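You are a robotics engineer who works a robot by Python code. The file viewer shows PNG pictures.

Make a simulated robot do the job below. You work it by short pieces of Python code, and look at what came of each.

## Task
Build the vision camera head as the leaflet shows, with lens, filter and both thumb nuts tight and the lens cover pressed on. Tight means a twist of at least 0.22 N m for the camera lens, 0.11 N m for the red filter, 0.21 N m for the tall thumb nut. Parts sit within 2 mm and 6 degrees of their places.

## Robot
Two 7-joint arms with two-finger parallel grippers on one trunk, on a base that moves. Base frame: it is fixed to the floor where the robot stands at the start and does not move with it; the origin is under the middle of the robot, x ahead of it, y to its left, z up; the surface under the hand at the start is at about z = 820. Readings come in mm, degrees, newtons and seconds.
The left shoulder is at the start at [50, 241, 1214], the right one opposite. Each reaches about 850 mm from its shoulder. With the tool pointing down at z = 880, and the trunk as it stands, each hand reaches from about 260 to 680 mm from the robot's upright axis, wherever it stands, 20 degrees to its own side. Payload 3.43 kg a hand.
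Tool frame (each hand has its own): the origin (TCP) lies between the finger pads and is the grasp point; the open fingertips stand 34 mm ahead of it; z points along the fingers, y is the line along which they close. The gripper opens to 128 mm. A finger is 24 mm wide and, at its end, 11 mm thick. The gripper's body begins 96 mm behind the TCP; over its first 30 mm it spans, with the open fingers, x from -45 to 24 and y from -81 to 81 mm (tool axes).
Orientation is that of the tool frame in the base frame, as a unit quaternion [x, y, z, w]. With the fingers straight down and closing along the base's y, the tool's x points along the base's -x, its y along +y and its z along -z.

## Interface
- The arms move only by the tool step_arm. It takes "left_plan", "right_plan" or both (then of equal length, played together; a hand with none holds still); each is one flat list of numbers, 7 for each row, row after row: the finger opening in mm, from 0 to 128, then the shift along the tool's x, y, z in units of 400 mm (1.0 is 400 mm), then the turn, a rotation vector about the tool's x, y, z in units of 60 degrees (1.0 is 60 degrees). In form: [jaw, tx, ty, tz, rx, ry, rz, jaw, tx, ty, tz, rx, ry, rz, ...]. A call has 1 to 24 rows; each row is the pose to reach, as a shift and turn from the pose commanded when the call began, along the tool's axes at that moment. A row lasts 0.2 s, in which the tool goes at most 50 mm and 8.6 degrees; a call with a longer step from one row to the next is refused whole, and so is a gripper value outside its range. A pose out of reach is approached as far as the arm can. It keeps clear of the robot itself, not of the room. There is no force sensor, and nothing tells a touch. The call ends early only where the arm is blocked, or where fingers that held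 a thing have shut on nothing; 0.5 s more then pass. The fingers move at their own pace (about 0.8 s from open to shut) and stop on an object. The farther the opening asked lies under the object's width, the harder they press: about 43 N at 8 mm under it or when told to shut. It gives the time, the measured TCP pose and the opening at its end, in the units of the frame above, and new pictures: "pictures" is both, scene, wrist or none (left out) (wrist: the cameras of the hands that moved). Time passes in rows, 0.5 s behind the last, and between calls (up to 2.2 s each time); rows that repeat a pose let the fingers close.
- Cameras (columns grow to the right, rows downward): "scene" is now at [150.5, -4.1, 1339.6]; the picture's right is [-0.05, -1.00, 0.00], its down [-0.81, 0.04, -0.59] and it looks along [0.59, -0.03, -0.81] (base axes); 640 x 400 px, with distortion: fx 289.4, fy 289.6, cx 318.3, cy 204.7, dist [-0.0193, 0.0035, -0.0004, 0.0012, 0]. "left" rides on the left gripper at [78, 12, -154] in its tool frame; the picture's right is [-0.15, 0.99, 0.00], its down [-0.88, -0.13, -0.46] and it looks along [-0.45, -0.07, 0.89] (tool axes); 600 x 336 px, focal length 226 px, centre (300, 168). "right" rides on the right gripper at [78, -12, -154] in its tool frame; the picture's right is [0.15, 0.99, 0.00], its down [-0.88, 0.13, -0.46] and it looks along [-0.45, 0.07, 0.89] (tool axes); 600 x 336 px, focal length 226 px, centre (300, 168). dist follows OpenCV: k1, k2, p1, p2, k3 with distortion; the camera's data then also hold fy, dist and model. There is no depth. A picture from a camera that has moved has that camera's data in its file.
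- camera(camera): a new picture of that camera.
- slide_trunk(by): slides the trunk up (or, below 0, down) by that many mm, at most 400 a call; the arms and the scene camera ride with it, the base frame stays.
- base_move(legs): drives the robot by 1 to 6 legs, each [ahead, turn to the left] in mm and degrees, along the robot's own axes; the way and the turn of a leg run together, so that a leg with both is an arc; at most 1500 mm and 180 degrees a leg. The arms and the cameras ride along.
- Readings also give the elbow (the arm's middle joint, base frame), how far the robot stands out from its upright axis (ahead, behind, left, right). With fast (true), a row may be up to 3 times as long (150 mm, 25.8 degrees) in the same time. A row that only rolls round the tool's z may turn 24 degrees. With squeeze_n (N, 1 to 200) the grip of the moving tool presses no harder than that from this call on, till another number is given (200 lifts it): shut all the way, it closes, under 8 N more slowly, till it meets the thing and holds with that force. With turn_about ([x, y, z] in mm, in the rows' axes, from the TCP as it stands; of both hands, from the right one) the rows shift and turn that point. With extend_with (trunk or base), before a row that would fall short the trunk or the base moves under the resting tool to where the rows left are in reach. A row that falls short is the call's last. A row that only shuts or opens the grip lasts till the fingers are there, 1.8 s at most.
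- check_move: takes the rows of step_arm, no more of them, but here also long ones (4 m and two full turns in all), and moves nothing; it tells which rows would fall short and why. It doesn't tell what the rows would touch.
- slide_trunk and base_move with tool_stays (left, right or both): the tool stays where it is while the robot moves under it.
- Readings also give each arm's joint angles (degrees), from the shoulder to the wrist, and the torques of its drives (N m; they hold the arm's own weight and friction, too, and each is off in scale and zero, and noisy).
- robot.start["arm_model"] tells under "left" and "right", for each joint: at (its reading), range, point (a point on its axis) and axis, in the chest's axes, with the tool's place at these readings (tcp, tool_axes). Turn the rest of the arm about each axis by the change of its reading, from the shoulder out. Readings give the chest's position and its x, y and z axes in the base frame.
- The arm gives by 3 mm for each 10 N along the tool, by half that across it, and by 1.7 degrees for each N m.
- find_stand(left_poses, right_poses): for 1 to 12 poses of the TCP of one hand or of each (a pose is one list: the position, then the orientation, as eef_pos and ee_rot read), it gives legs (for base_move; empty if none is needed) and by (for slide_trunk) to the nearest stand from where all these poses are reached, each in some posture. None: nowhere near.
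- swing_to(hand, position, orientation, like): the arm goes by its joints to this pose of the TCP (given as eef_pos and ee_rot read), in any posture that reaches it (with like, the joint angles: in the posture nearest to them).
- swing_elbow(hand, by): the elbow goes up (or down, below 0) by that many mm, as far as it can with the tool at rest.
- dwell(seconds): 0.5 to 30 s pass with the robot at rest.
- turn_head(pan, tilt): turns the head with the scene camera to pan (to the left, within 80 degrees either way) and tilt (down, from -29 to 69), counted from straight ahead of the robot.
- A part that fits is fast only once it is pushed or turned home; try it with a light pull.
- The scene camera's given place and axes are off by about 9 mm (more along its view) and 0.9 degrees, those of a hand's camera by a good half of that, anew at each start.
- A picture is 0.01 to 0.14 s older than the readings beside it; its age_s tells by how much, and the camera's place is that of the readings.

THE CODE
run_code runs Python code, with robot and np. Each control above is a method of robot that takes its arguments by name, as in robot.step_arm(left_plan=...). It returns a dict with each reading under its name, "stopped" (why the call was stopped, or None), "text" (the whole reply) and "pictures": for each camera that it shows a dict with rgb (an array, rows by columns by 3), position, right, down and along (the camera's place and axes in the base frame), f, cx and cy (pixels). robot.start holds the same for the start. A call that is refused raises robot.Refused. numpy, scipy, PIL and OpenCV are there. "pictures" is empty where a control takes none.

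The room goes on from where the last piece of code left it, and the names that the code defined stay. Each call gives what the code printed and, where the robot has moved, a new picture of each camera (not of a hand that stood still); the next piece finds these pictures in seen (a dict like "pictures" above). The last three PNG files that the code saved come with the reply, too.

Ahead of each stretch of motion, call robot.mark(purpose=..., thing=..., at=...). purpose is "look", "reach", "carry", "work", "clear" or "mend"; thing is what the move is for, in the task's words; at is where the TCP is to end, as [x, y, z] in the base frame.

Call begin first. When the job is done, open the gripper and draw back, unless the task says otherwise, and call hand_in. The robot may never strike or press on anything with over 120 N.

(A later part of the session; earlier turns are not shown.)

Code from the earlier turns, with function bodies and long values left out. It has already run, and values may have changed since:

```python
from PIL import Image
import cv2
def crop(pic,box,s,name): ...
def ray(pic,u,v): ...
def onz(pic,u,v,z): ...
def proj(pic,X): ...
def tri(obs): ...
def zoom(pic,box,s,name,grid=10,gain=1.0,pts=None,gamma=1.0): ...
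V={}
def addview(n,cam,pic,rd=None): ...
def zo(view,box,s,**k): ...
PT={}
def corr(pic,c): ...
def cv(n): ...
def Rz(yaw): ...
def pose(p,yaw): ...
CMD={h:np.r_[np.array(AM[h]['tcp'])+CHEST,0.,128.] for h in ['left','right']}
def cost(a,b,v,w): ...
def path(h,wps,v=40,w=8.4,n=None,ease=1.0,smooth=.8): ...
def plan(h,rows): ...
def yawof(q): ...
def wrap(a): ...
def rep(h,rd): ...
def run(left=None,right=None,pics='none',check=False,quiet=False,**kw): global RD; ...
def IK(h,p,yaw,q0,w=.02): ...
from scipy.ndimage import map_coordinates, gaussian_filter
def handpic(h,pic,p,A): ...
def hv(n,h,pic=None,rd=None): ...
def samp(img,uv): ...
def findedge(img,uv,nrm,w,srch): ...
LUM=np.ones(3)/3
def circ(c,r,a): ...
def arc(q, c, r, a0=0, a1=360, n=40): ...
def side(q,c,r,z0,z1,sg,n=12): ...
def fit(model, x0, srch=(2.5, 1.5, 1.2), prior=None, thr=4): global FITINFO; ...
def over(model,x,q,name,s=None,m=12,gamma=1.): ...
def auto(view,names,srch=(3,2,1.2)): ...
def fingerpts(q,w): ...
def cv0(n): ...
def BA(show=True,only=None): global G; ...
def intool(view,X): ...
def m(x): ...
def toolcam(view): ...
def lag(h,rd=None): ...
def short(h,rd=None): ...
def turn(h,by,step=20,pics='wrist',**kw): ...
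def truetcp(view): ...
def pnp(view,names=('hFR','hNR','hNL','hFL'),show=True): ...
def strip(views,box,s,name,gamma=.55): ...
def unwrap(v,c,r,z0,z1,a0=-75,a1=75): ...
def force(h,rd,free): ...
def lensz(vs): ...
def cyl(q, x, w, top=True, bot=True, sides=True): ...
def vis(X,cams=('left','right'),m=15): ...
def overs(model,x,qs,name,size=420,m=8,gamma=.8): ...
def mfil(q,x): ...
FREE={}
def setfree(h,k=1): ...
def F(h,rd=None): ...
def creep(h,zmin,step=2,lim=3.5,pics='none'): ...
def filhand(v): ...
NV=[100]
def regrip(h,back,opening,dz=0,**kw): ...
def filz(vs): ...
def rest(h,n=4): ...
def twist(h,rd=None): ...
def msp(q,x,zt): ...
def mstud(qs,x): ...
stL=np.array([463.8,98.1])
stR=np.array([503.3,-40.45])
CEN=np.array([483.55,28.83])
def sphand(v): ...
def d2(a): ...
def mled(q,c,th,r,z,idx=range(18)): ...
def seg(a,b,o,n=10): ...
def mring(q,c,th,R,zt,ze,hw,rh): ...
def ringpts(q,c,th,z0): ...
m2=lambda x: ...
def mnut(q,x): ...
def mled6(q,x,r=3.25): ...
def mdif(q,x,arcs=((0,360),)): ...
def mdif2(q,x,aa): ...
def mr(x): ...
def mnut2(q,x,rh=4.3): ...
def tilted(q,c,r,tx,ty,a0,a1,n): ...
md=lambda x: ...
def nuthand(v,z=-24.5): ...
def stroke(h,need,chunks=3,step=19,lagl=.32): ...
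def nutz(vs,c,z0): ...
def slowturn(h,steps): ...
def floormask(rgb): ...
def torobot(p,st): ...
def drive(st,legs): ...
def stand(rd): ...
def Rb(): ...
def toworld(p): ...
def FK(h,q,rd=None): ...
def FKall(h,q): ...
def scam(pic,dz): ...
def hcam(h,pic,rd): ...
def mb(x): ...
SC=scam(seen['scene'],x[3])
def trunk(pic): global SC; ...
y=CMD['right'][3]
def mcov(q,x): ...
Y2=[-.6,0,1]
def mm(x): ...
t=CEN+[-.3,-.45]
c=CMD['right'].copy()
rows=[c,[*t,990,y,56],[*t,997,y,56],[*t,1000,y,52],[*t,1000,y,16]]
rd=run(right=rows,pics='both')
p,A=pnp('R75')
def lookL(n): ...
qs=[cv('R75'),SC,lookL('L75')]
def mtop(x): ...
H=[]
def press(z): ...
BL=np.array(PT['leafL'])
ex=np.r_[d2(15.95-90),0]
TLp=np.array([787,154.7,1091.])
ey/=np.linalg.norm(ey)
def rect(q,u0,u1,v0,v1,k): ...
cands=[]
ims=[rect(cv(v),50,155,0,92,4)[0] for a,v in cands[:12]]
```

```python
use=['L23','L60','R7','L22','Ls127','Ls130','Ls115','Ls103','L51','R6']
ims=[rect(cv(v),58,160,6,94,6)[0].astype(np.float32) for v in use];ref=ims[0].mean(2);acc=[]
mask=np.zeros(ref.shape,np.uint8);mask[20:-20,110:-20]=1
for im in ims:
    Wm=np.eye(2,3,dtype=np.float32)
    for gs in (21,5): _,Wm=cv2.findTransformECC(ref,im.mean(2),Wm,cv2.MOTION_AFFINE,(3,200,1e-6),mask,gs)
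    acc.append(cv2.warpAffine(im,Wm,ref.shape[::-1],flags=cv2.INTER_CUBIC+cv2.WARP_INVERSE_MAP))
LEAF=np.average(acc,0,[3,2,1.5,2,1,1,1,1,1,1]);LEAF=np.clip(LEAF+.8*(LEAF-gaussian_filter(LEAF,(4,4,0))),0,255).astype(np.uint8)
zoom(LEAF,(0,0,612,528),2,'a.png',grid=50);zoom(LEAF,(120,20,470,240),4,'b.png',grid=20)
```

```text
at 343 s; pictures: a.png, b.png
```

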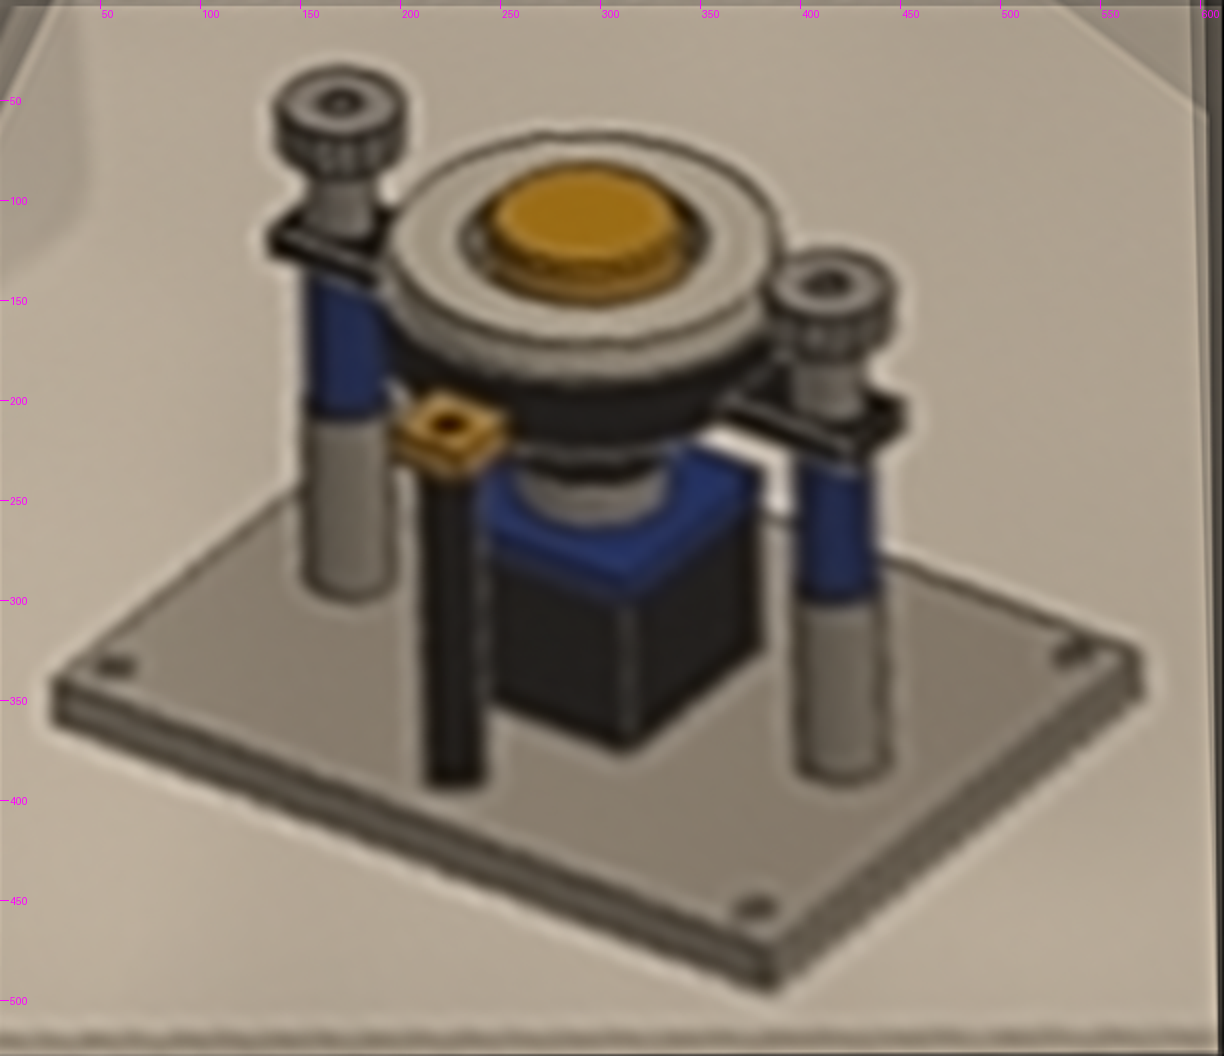

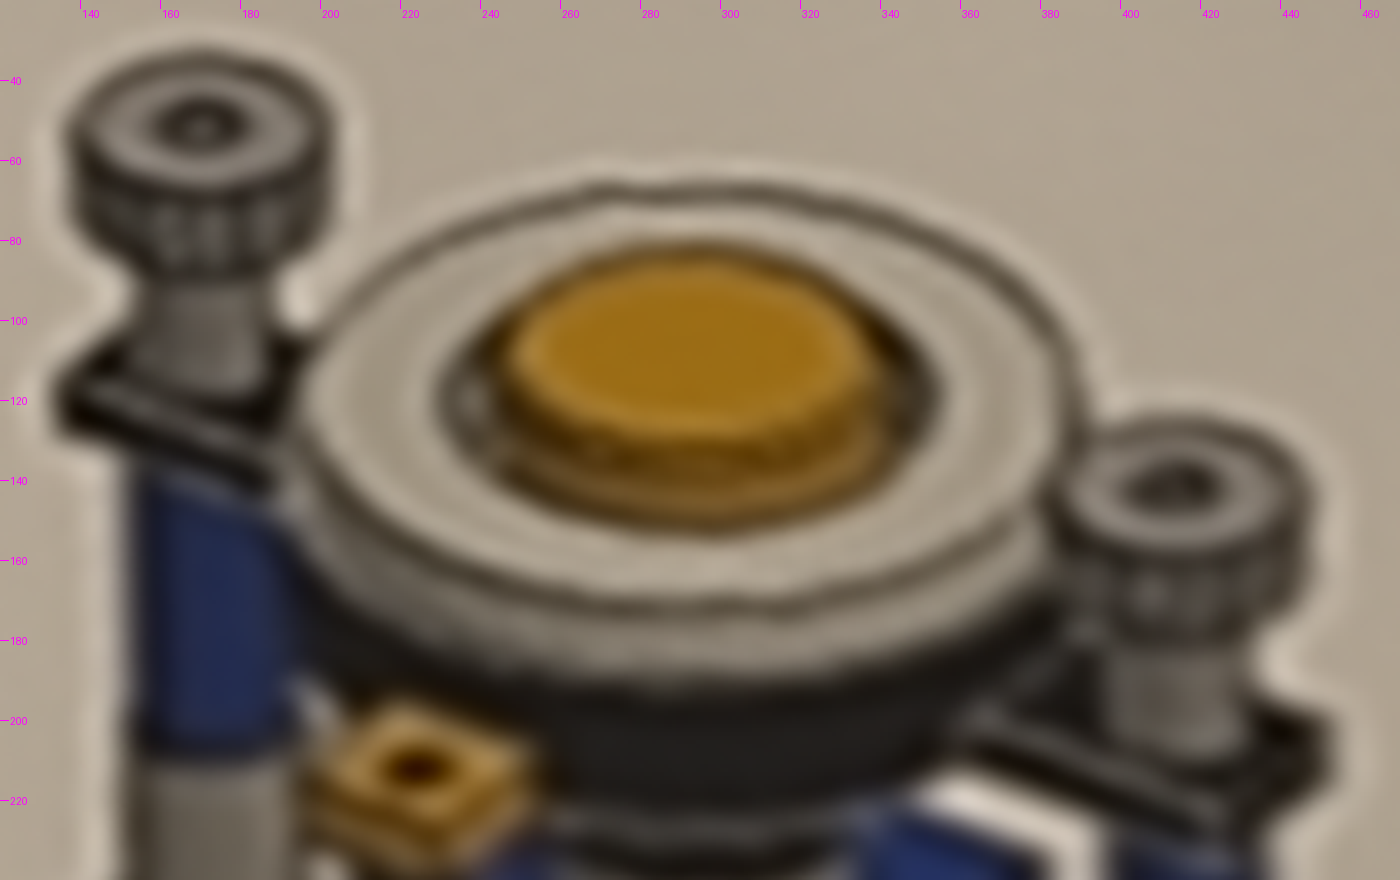

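```python
robot.mark(purpose="work",thing="lens cover",at=[*CEN,986])
t2=CEN+[0,-.3]
rows=[[*t,982,y,16],[*t,990,y,16],[*t2,996,y,16],[*t2,996,y,58],[*t2,991,y,58],[*t2,986.5,y,58],[*t2,984.8,y,58],[*t2,984.8,y,58],[*t2,984.8,y,0]]
rd=run(right=rows,squeeze_n=8,pics='wrist');setfree('right');hv('R76','right',rd['pictures']['right']);pnp('R76')
assert 45<rd['right_width']<51
rd=run(right=[[*t2,985.6,y,0],[*t2,986.4,y,0]],pics='wrist');print(F('right'));hv('R77','right',rd['pictures']['right']);pnp('R77')
lookL('L77');strip(['L75','L77'],(80,130,155,195),10,'a.png',.8)
```

```text
r cmd [483.55  28.53 984.8   15.4    0.  ] rd [-0.35  1.07  0.8 ] fk [0.67 0.5  2.67] dyaw -0.11 -0.04 tilt [0.1  0.13] [-0.05  0.14] w 47.5 
    q [92.7, -0.4, -93.1, 77.2, -86.7, 87.4, -79.0] tq [14.87, 0.42, 5.58, -0.21, 0.09, 0.73, -0.05] 
R76 2 true [483.36  28.8  986.01] -cmd [-0.19  0.27  1.21] dyaw -0.09 tilt [0.02 0.14] cost 0.1
r cmd [483.55  28.53 986.4   15.4    0.  ] rd [-0.45  1.07 -0.8 ] fk [-0.11  0.26  1.01] dyaw -0.22 0.06 tilt [0.1  0.13] [0.08 0.09] w 47.5 
    q [92.7, -0.5, -93.1, 77.3, -86.8, 87.5, -78.9] tq [16.59, 0.21, 6.93, 0.69, 0.64, 0.43, 0.03] 
[ 2.19  0.04 -4.43]
R77 2 true [483.25  28.78 986.14] -cmd [-0.3   0.25 -0.26] dyaw -0.10 tilt [0.09 0.11] cost 0.2
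L77 3 true [ 268.33  137.25 1049.26] -cmd [ 0.21 -0.19 -0.74] dyaw -0.07 tilt [-0.11  0.21] cost 0.4
at 347 s; pictures: scene, right, a.png
```

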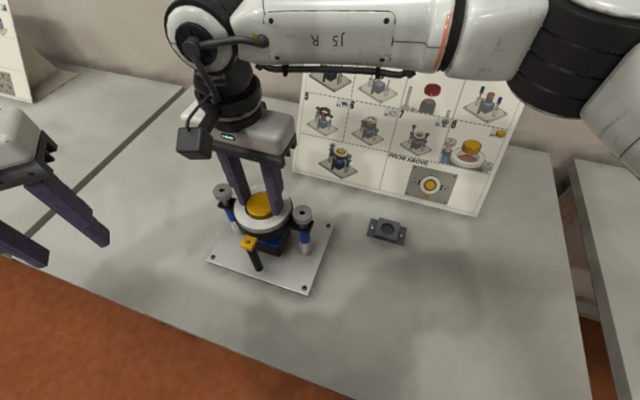

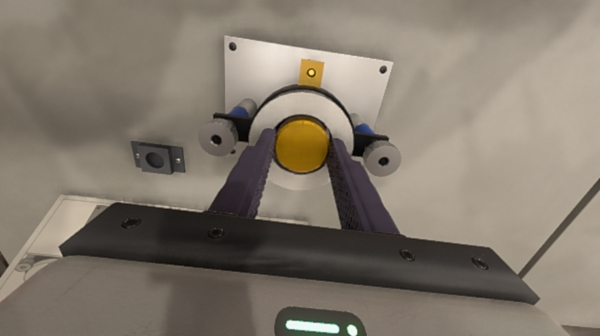

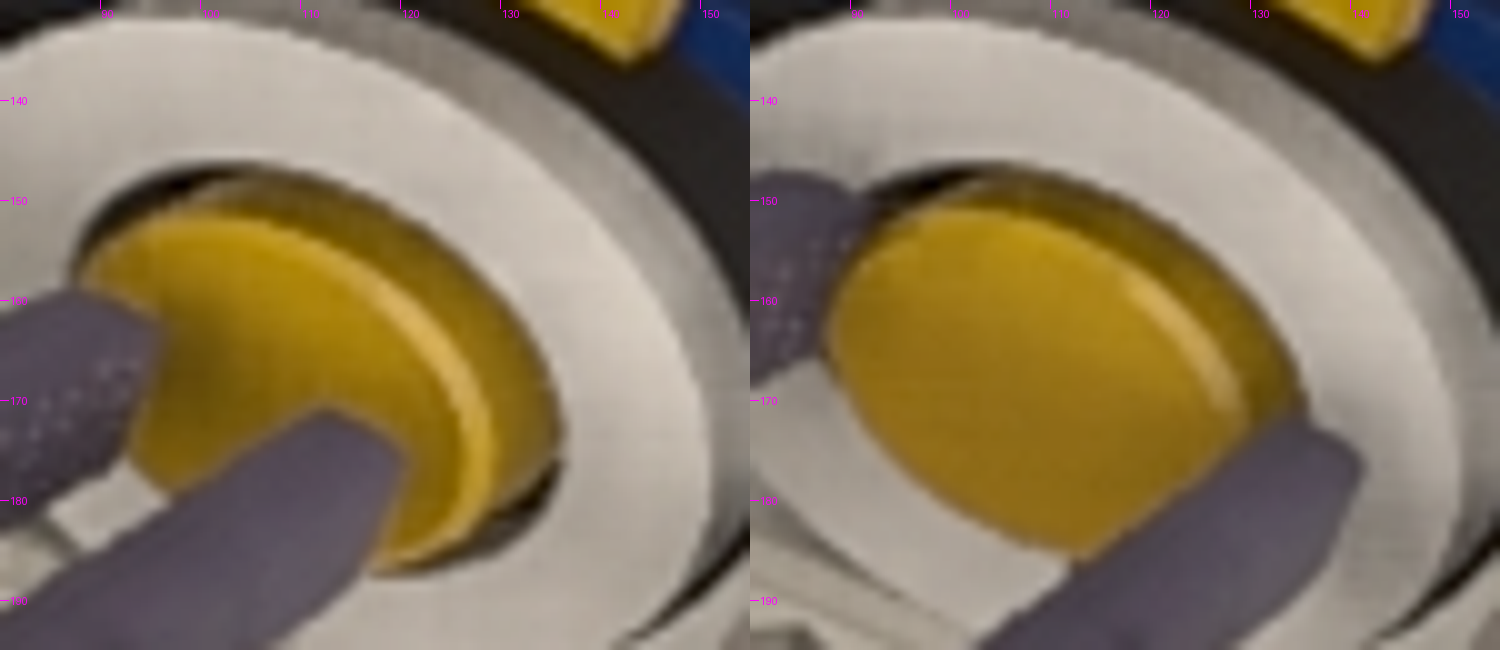

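```python
FREE['right']=np.array([15.75,.33,6.7,0,.06,-.01,0]);print(F('right'))
rd=run(right=[[*t2,987.6,y,0]],pics='wrist');print(F('right'));hv('R78','right',rd['pictures']['right']);pnp('R78')
lookL('L78');strip(['L77','L78'],(80,130,155,195),10,'a.png',.8)
```

```text
[ 1.14  2.55 -2.87]
r cmd [483.55  28.53 987.6   15.4    0.  ] rd [-0.65 -0.93  0.7 ] fk [-0.27  0.27  2.25] dyaw 0.00 0.17 tilt [0. 0.] [-0.03  0.18] w 47.5 
    q [92.9, -0.4, -92.9, 77.4, -86.6, 87.6, -79.0] tq [16.33, -0.31, 6.99, -0.39, 0.22, 0.3, -0.01] 
[ 0.06  1.23 -1.9 ]
R78 2 true [483.63  28.36 988.35] -cmd [ 0.08 -0.17  0.75] dyaw 0.01 tilt [-0.01  0.09] cost 2.1
L78 3 true [ 267.95  137.   1049.09] -cmd [-0.17 -0.44 -0.91] dyaw -0.06 tilt [0.01 0.2 ] cost 0.7
at 348 s; pictures: scene, a.png
```

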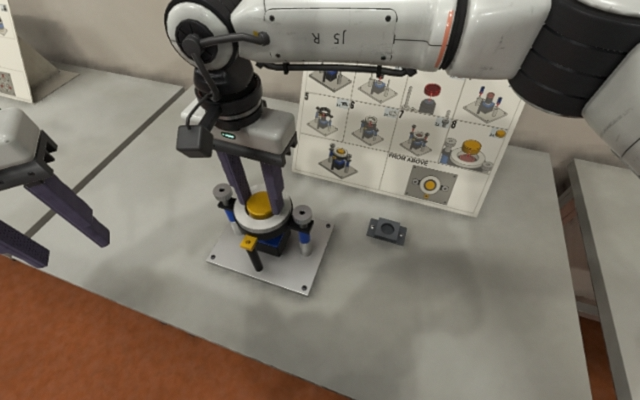

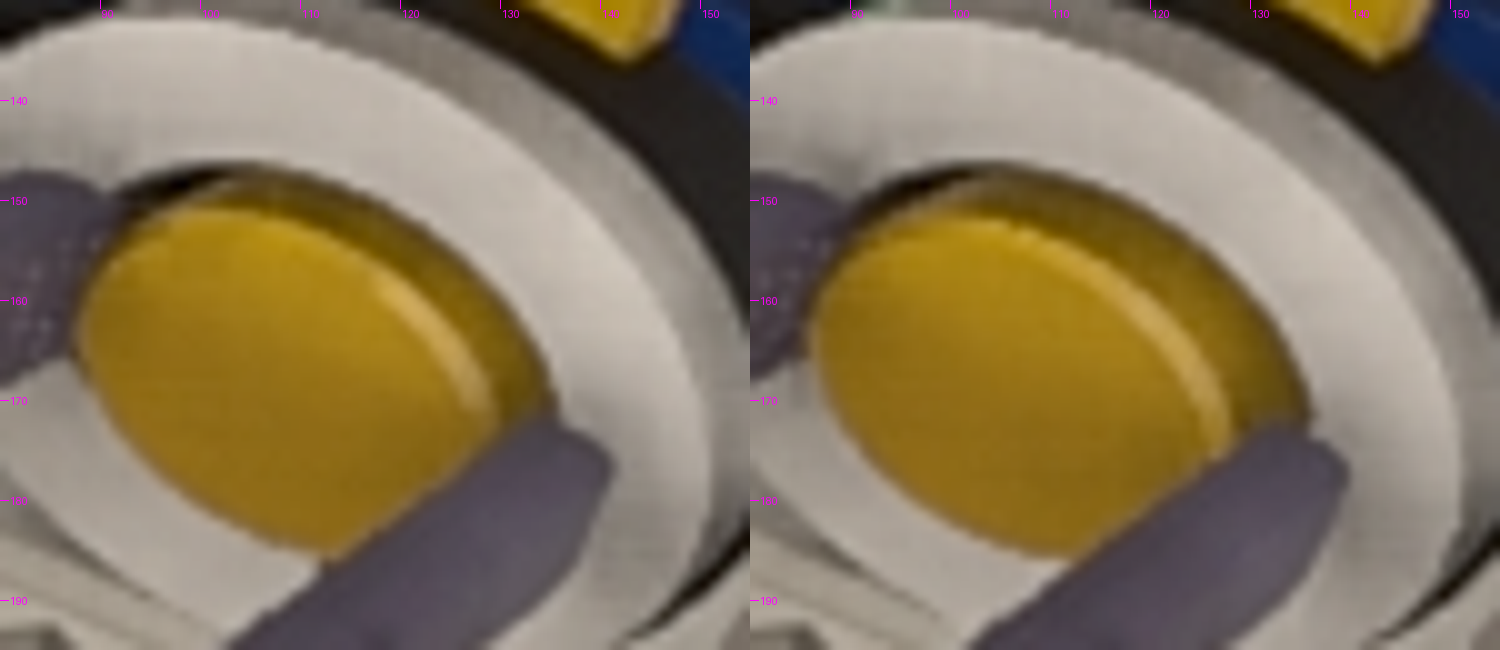

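```python
robot.mark(purpose="mend",thing="lens cover",at=[*CEN,986])
rd=run(right=path('right',[(*t2,997,y,0,4)],ease=.5),squeeze_n=30,pics='wrist');hv('R79','right',rd['pictures']['right']);p,A=pnp('R79');setfree('right')
t3=t2+np.clip(np.array([483.3,28.75])-p[:2],-.5,.5);print(t3)
robot.mark(purpose="work",thing="lens cover",at=[*CEN,986])
rd=run(right=path('right',[(*t3,990,y,0,3.5),(*t3,978.5,y,0,2.5)],ease=.5),pics='wrist');print(F('right'));hv('R80b','right',rd['pictures']['right']);p,A=pnp('R80b')
lookL('L80');strip(['L77','L80'],(80,130,155,195),10,'a.png',.8)
```

```text
r cmd [483.55  28.53 997.    15.4    0.  ] rd [-0.45 -0.03  0.3 ] fk [0.44 0.03 1.64] dyaw 0.00 0.08 tilt [0. 0.] [-0.01  0.05] w 47.3 
    q [93.7, -0.4, -92.3, 77.2, -85.9, 88.5, -79.1] tq [16.34, -0.24, 6.72, -0.27, 0.12, 0.11, -0.02] 
R79 2 true [483.62  28.69 997.45] -cmd [0.07 0.16 0.45] dyaw -0.02 tilt [-0.01  0.03] cost 1.5
[483.23  28.59]
r cmd [483.23  28.59 978.5   15.4    0.  ] rd [-0.23 -0.49  8.4 ] fk [0.88 1.   8.3 ] dyaw 0.00 -0.03 tilt [0.11 0.02] [0.1  0.09] w 47.3 
    q [92.6, -0.6, -93.1, 77.0, -86.9, 87.5, -79.0] tq [10.03, -0.81, 3.05, 0.23, 0.06, -0.48, -0.01] 
[ 0.88 -2.12 15.32]
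R80b 2 true [483.31  29.18 985.79] -cmd [0.07 0.59 7.29] dyaw -0.06 tilt [0.11 0.05] cost 2.1
L80 3 true [ 267.69  136.71 1049.06] -cmd [-0.43 -0.74 -0.94] dyaw -0.08 tilt [0.04 0.21] cost 0.9
at 351 s; pictures: scene, a.png
```

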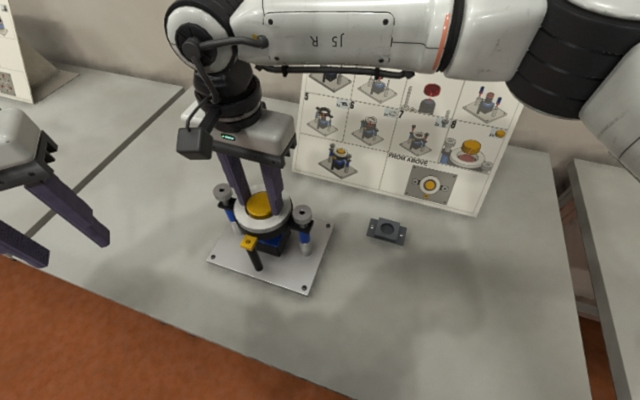

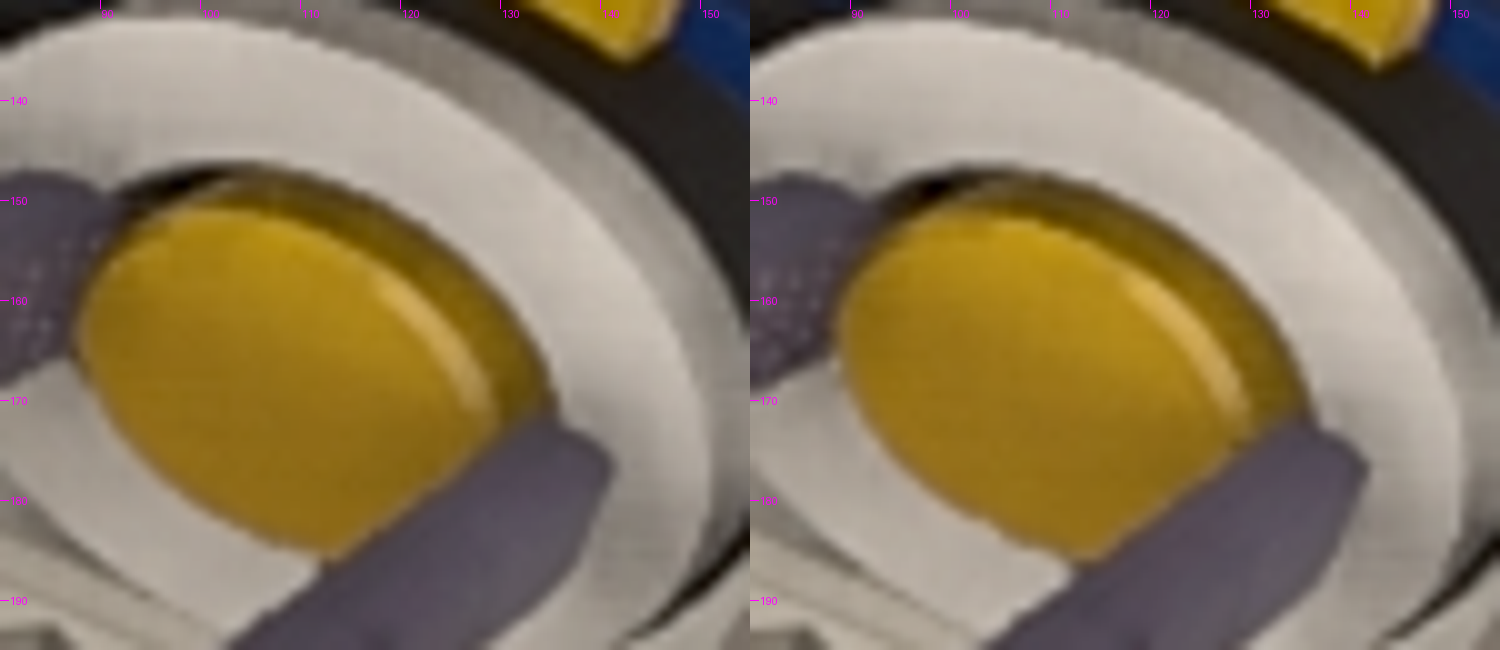

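```python
FREE['right']=np.array([15.85,.2,6.7,-.05,.07,.01,0])
rd=run(right=[[*t3,z,y,0] for z in (981,983,984.4,985.2,985.7,985.9)],pics='wrist');print(F('right'));hv('R81b','right',rd['pictures']['right']);p,A=pnp('R81b')
lookL('L81');strip(['L80','L81'],(80,130,155,195),10,'a.png',.8)
```

```text
r cmd [483.23  28.59 985.9   15.4    0.  ] rd [-0.13 -0.49  1.1 ] fk [0.34 0.84 1.55] dyaw 0.00 0.06 tilt [ 0.02 -0.11] [0.09 0.1 ] w 47.3 
    q [92.7, -0.6, -93.1, 77.1, -86.8, 87.5, -79.0] tq [15.46, 0.26, 6.52, -0.08, 0.19, 0.05, -0.03] 
[0.26 0.33 0.61]
R81b 2 true [483.35  29.2  986.06] -cmd [0.12 0.61 0.16] dyaw -0.03 tilt [ 0.05 -0.01] cost 1.3
L81 3 true [ 267.86  137.22 1049.22] -cmd [-0.26 -0.23 -0.78] dyaw -0.07 tilt [0.02 0.21] cost 0.6
at 352 s; pictures: scene, a.png
```

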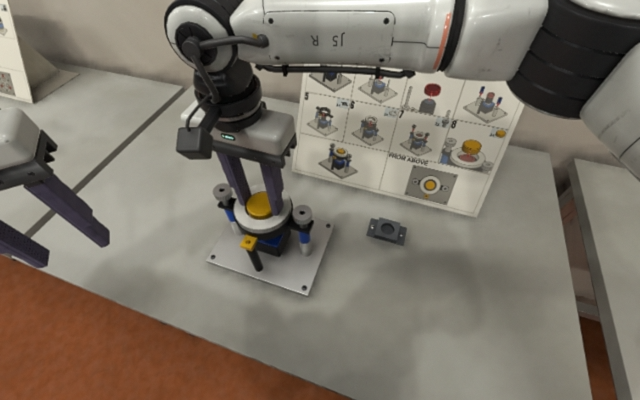

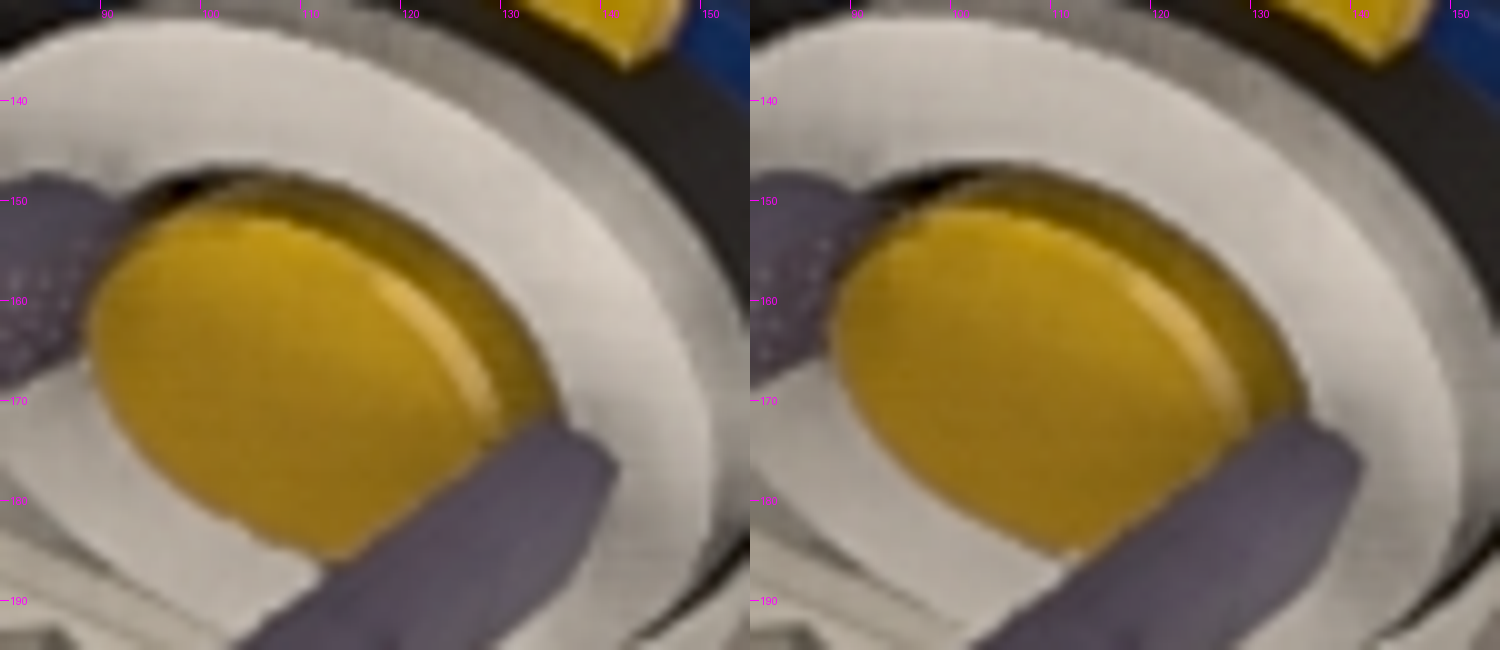

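```python
rd=run(right=[[*t3,z,y,0] for z in (986.3,986.7,986.9)],pics='wrist');print(F('right'));hv('R82b','right',rd['pictures']['right']);p,A=pnp('R82b')
lookL('L82');strip(['L81','L82'],(80,130,155,195),10,'a.png',.8)
```

```text
r cmd [483.23  28.59 986.9   15.4    0.  ] rd [-0.03 -0.59  0.1 ] fk [-0.16  0.01  0.51] dyaw 0.00 0.16 tilt [0. 0.] [-0.01  0.04] w 47.3 
    q [92.7, -0.5, -93.1, 77.3, -86.7, 87.5, -79.0] tq [16.73, 1.15, 7.19, -0.05, -0.01, 0.61, -0.03] 
[-1.24  1.93 -2.94]
R82b 2 true [483.43  29.06 986.03] -cmd [ 0.2   0.47 -0.87] dyaw 0.01 tilt [-0.    0.02] cost 2.2
L82 3 true [ 268.06  137.4  1049.14] -cmd [-0.05 -0.05 -0.86] dyaw -0.07 tilt [-0.03  0.18] cost 0.7
at 353 s; pictures: scene, a.png
```

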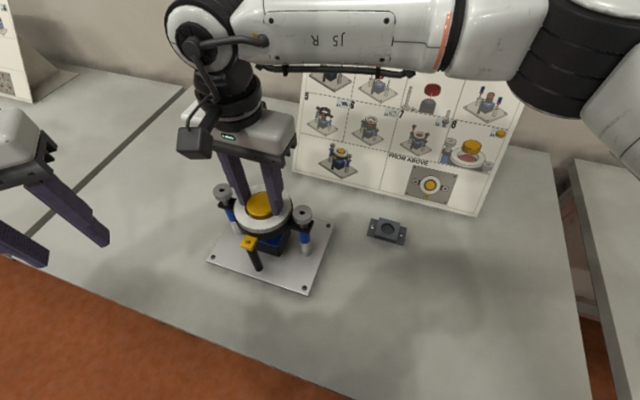

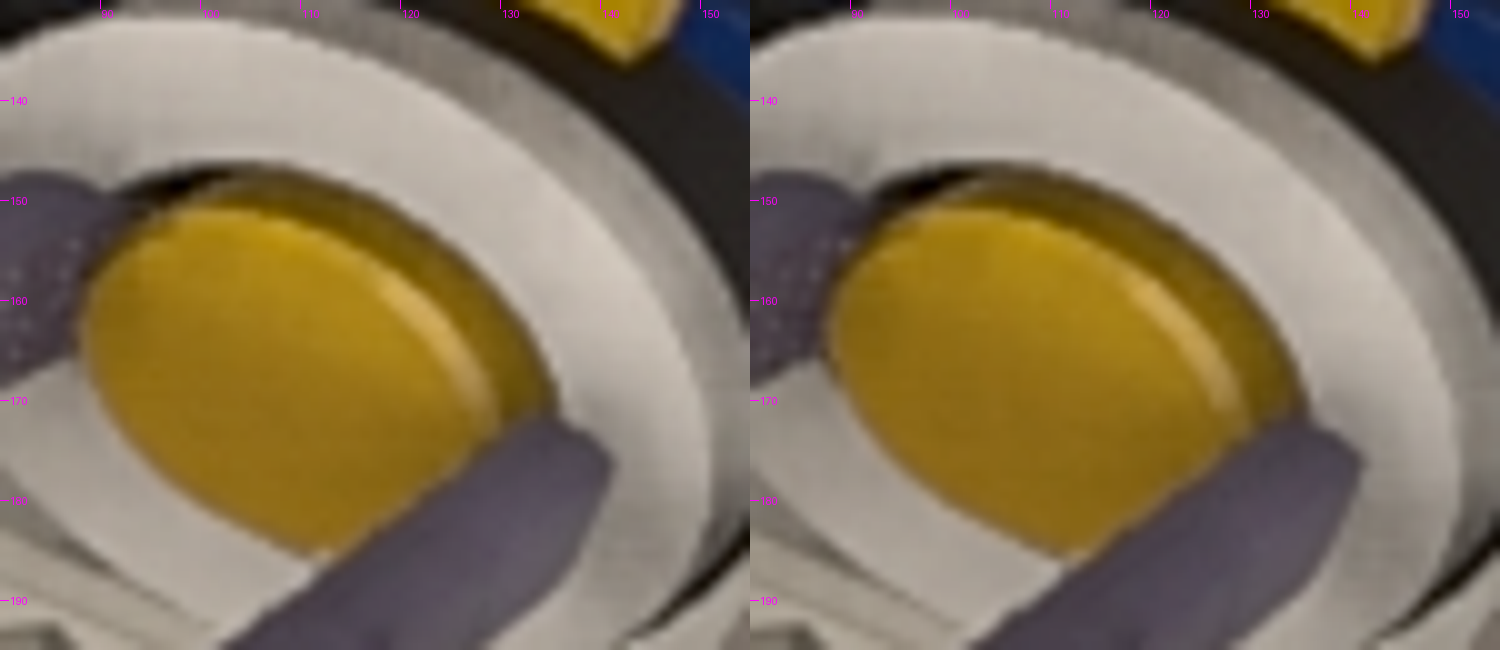

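```python
robot.mark(purpose="clear",thing="lens cover",at=[520,-170,1060])
rd=run(right=[[*t3,985.6,y,0],[*t3,985.6,y,60]],quiet=True)
rd=run(right=path('right',[(*t3,1030,y,62,16),(520,-170,1060,y,90)],v=35),pics='both')
trunk(rd['pictures']['scene']);hv('R90','right',rd['pictures']['right']);pnp('R90');qs=[cv('R90'),SC,lookL('L90')]
md=lambda x:[(q,tilted(q,np.array(x[:3]),47.1,x[3],x[4],a,b,30),-LUM) for q in qs for a,b in ((-50,50),(150,210))]+[(q,tilted(q,np.array(x[:3]),29,x[3],x[4],-70,70,30),LUM) for q in qs]
xx=fit(md,[*CEN,951,0,0],srch=(1.5,1.2));print('diffuser',xx,FITINFO)
mc=lambda x:[(q,tilted(q,np.array(x[:3]),x[5],x[3],x[4],120,240,30),[0,0,1]) for q in qs]+[(q,tilted(q,np.array(x[:3]),x[5],x[3],x[4],-60,60,30),-LUM) for q in qs]
xv=fit(mc,[*CEN,957,0,0,23.8],srch=(1.5,1.2));print('cover shoulder',xv,FITINFO)
for c_ in (stL,stR): print('nut',fit(lambda x:sum([mnut2(q,x,4.5) for q in qs],[]),[*c_,963],srch=(1.5,1.2)),FITINFO)
overs(lambda _:[(q,arc(q,[*CEN,z],r,n=4),0) for q in qs for z,r in ((963,90),(850,80))],0,qs,'a.png',560,m=6)
```

```text
r cmd [ 520.  -170.  1060.    15.4   90. ] rd [-2.1 -0.6 -0.5] fk [-0.38  0.16  1.81] dyaw -0.11 0.06 tilt [-0.06  0.45] [-0.04  0.46] w 89.2 
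    q [100.6, 35.7, -85.9, 121.5, -77.5, 93.8, -70.0] tq [12.7, -0.83, 5.93, -1.19, 0.18, 0.13, -0.03] 
R90 2 true [ 518.77 -170.22 1059.01] -cmd [-1.23 -0.22 -0.99] dyaw -0.04 tilt [-0.05  0.44] cost 0.8
L90 3 true [ 268.29  137.32 1049.32] -cmd [ 0.17 -0.13 -0.68] dyaw -0.07 tilt [-0.11  0.2 ] cost 0.5
diffuser [484.43  28.72 950.86   0.06   0.07] {'n': 268, 'med': 0.12, 'sd': array([0.1 , 0.07, 0.1 , 0.12, 0.1 ])}
cover shoulder [483.64  28.94 955.87   0.54  -0.52  24.36] {'n': 169, 'med': 0.21, 'sd': array([0.14, 0.11, 0.13, 0.36, 0.38, 0.09])}
nut [463.48  98.01 963.77] {'n': 147, 'med': 0.22, 'sd': array([0.11, 0.13, 0.11])}
nut [503.17 -40.05 963.77] {'n': 140, 'med': 0.21, 'sd': array([0.13, 0.08, 0.11])}
at 356 s; pictures: scene, right, a.png
```

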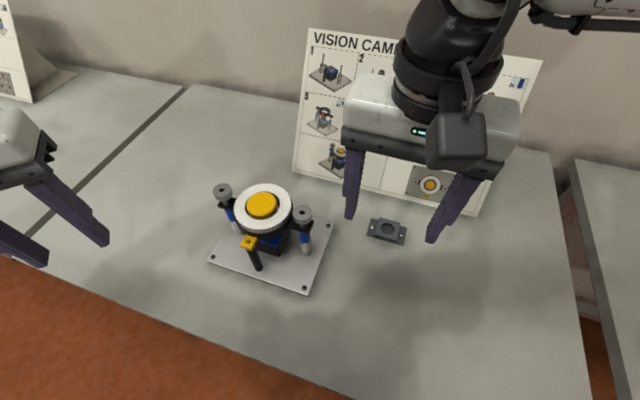

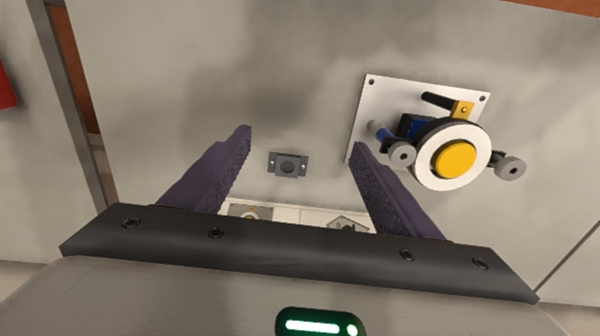

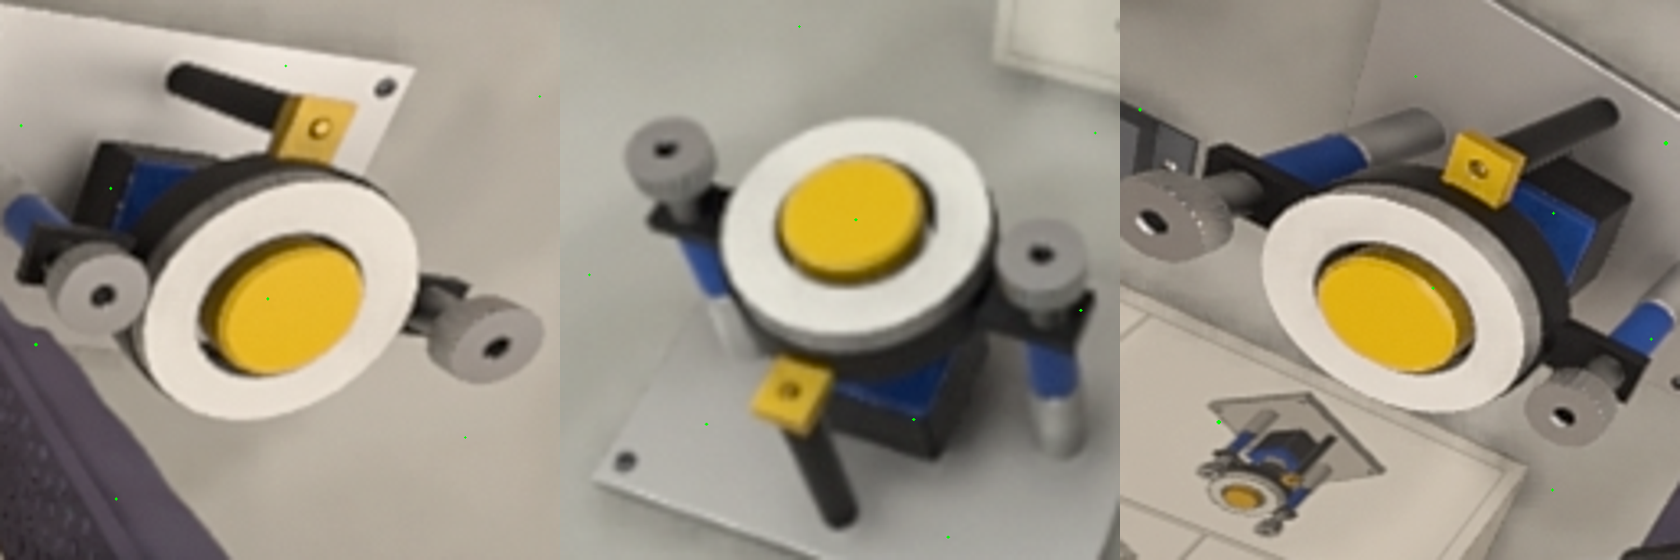

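Request:
hand_in()

```text
Handed in.
```

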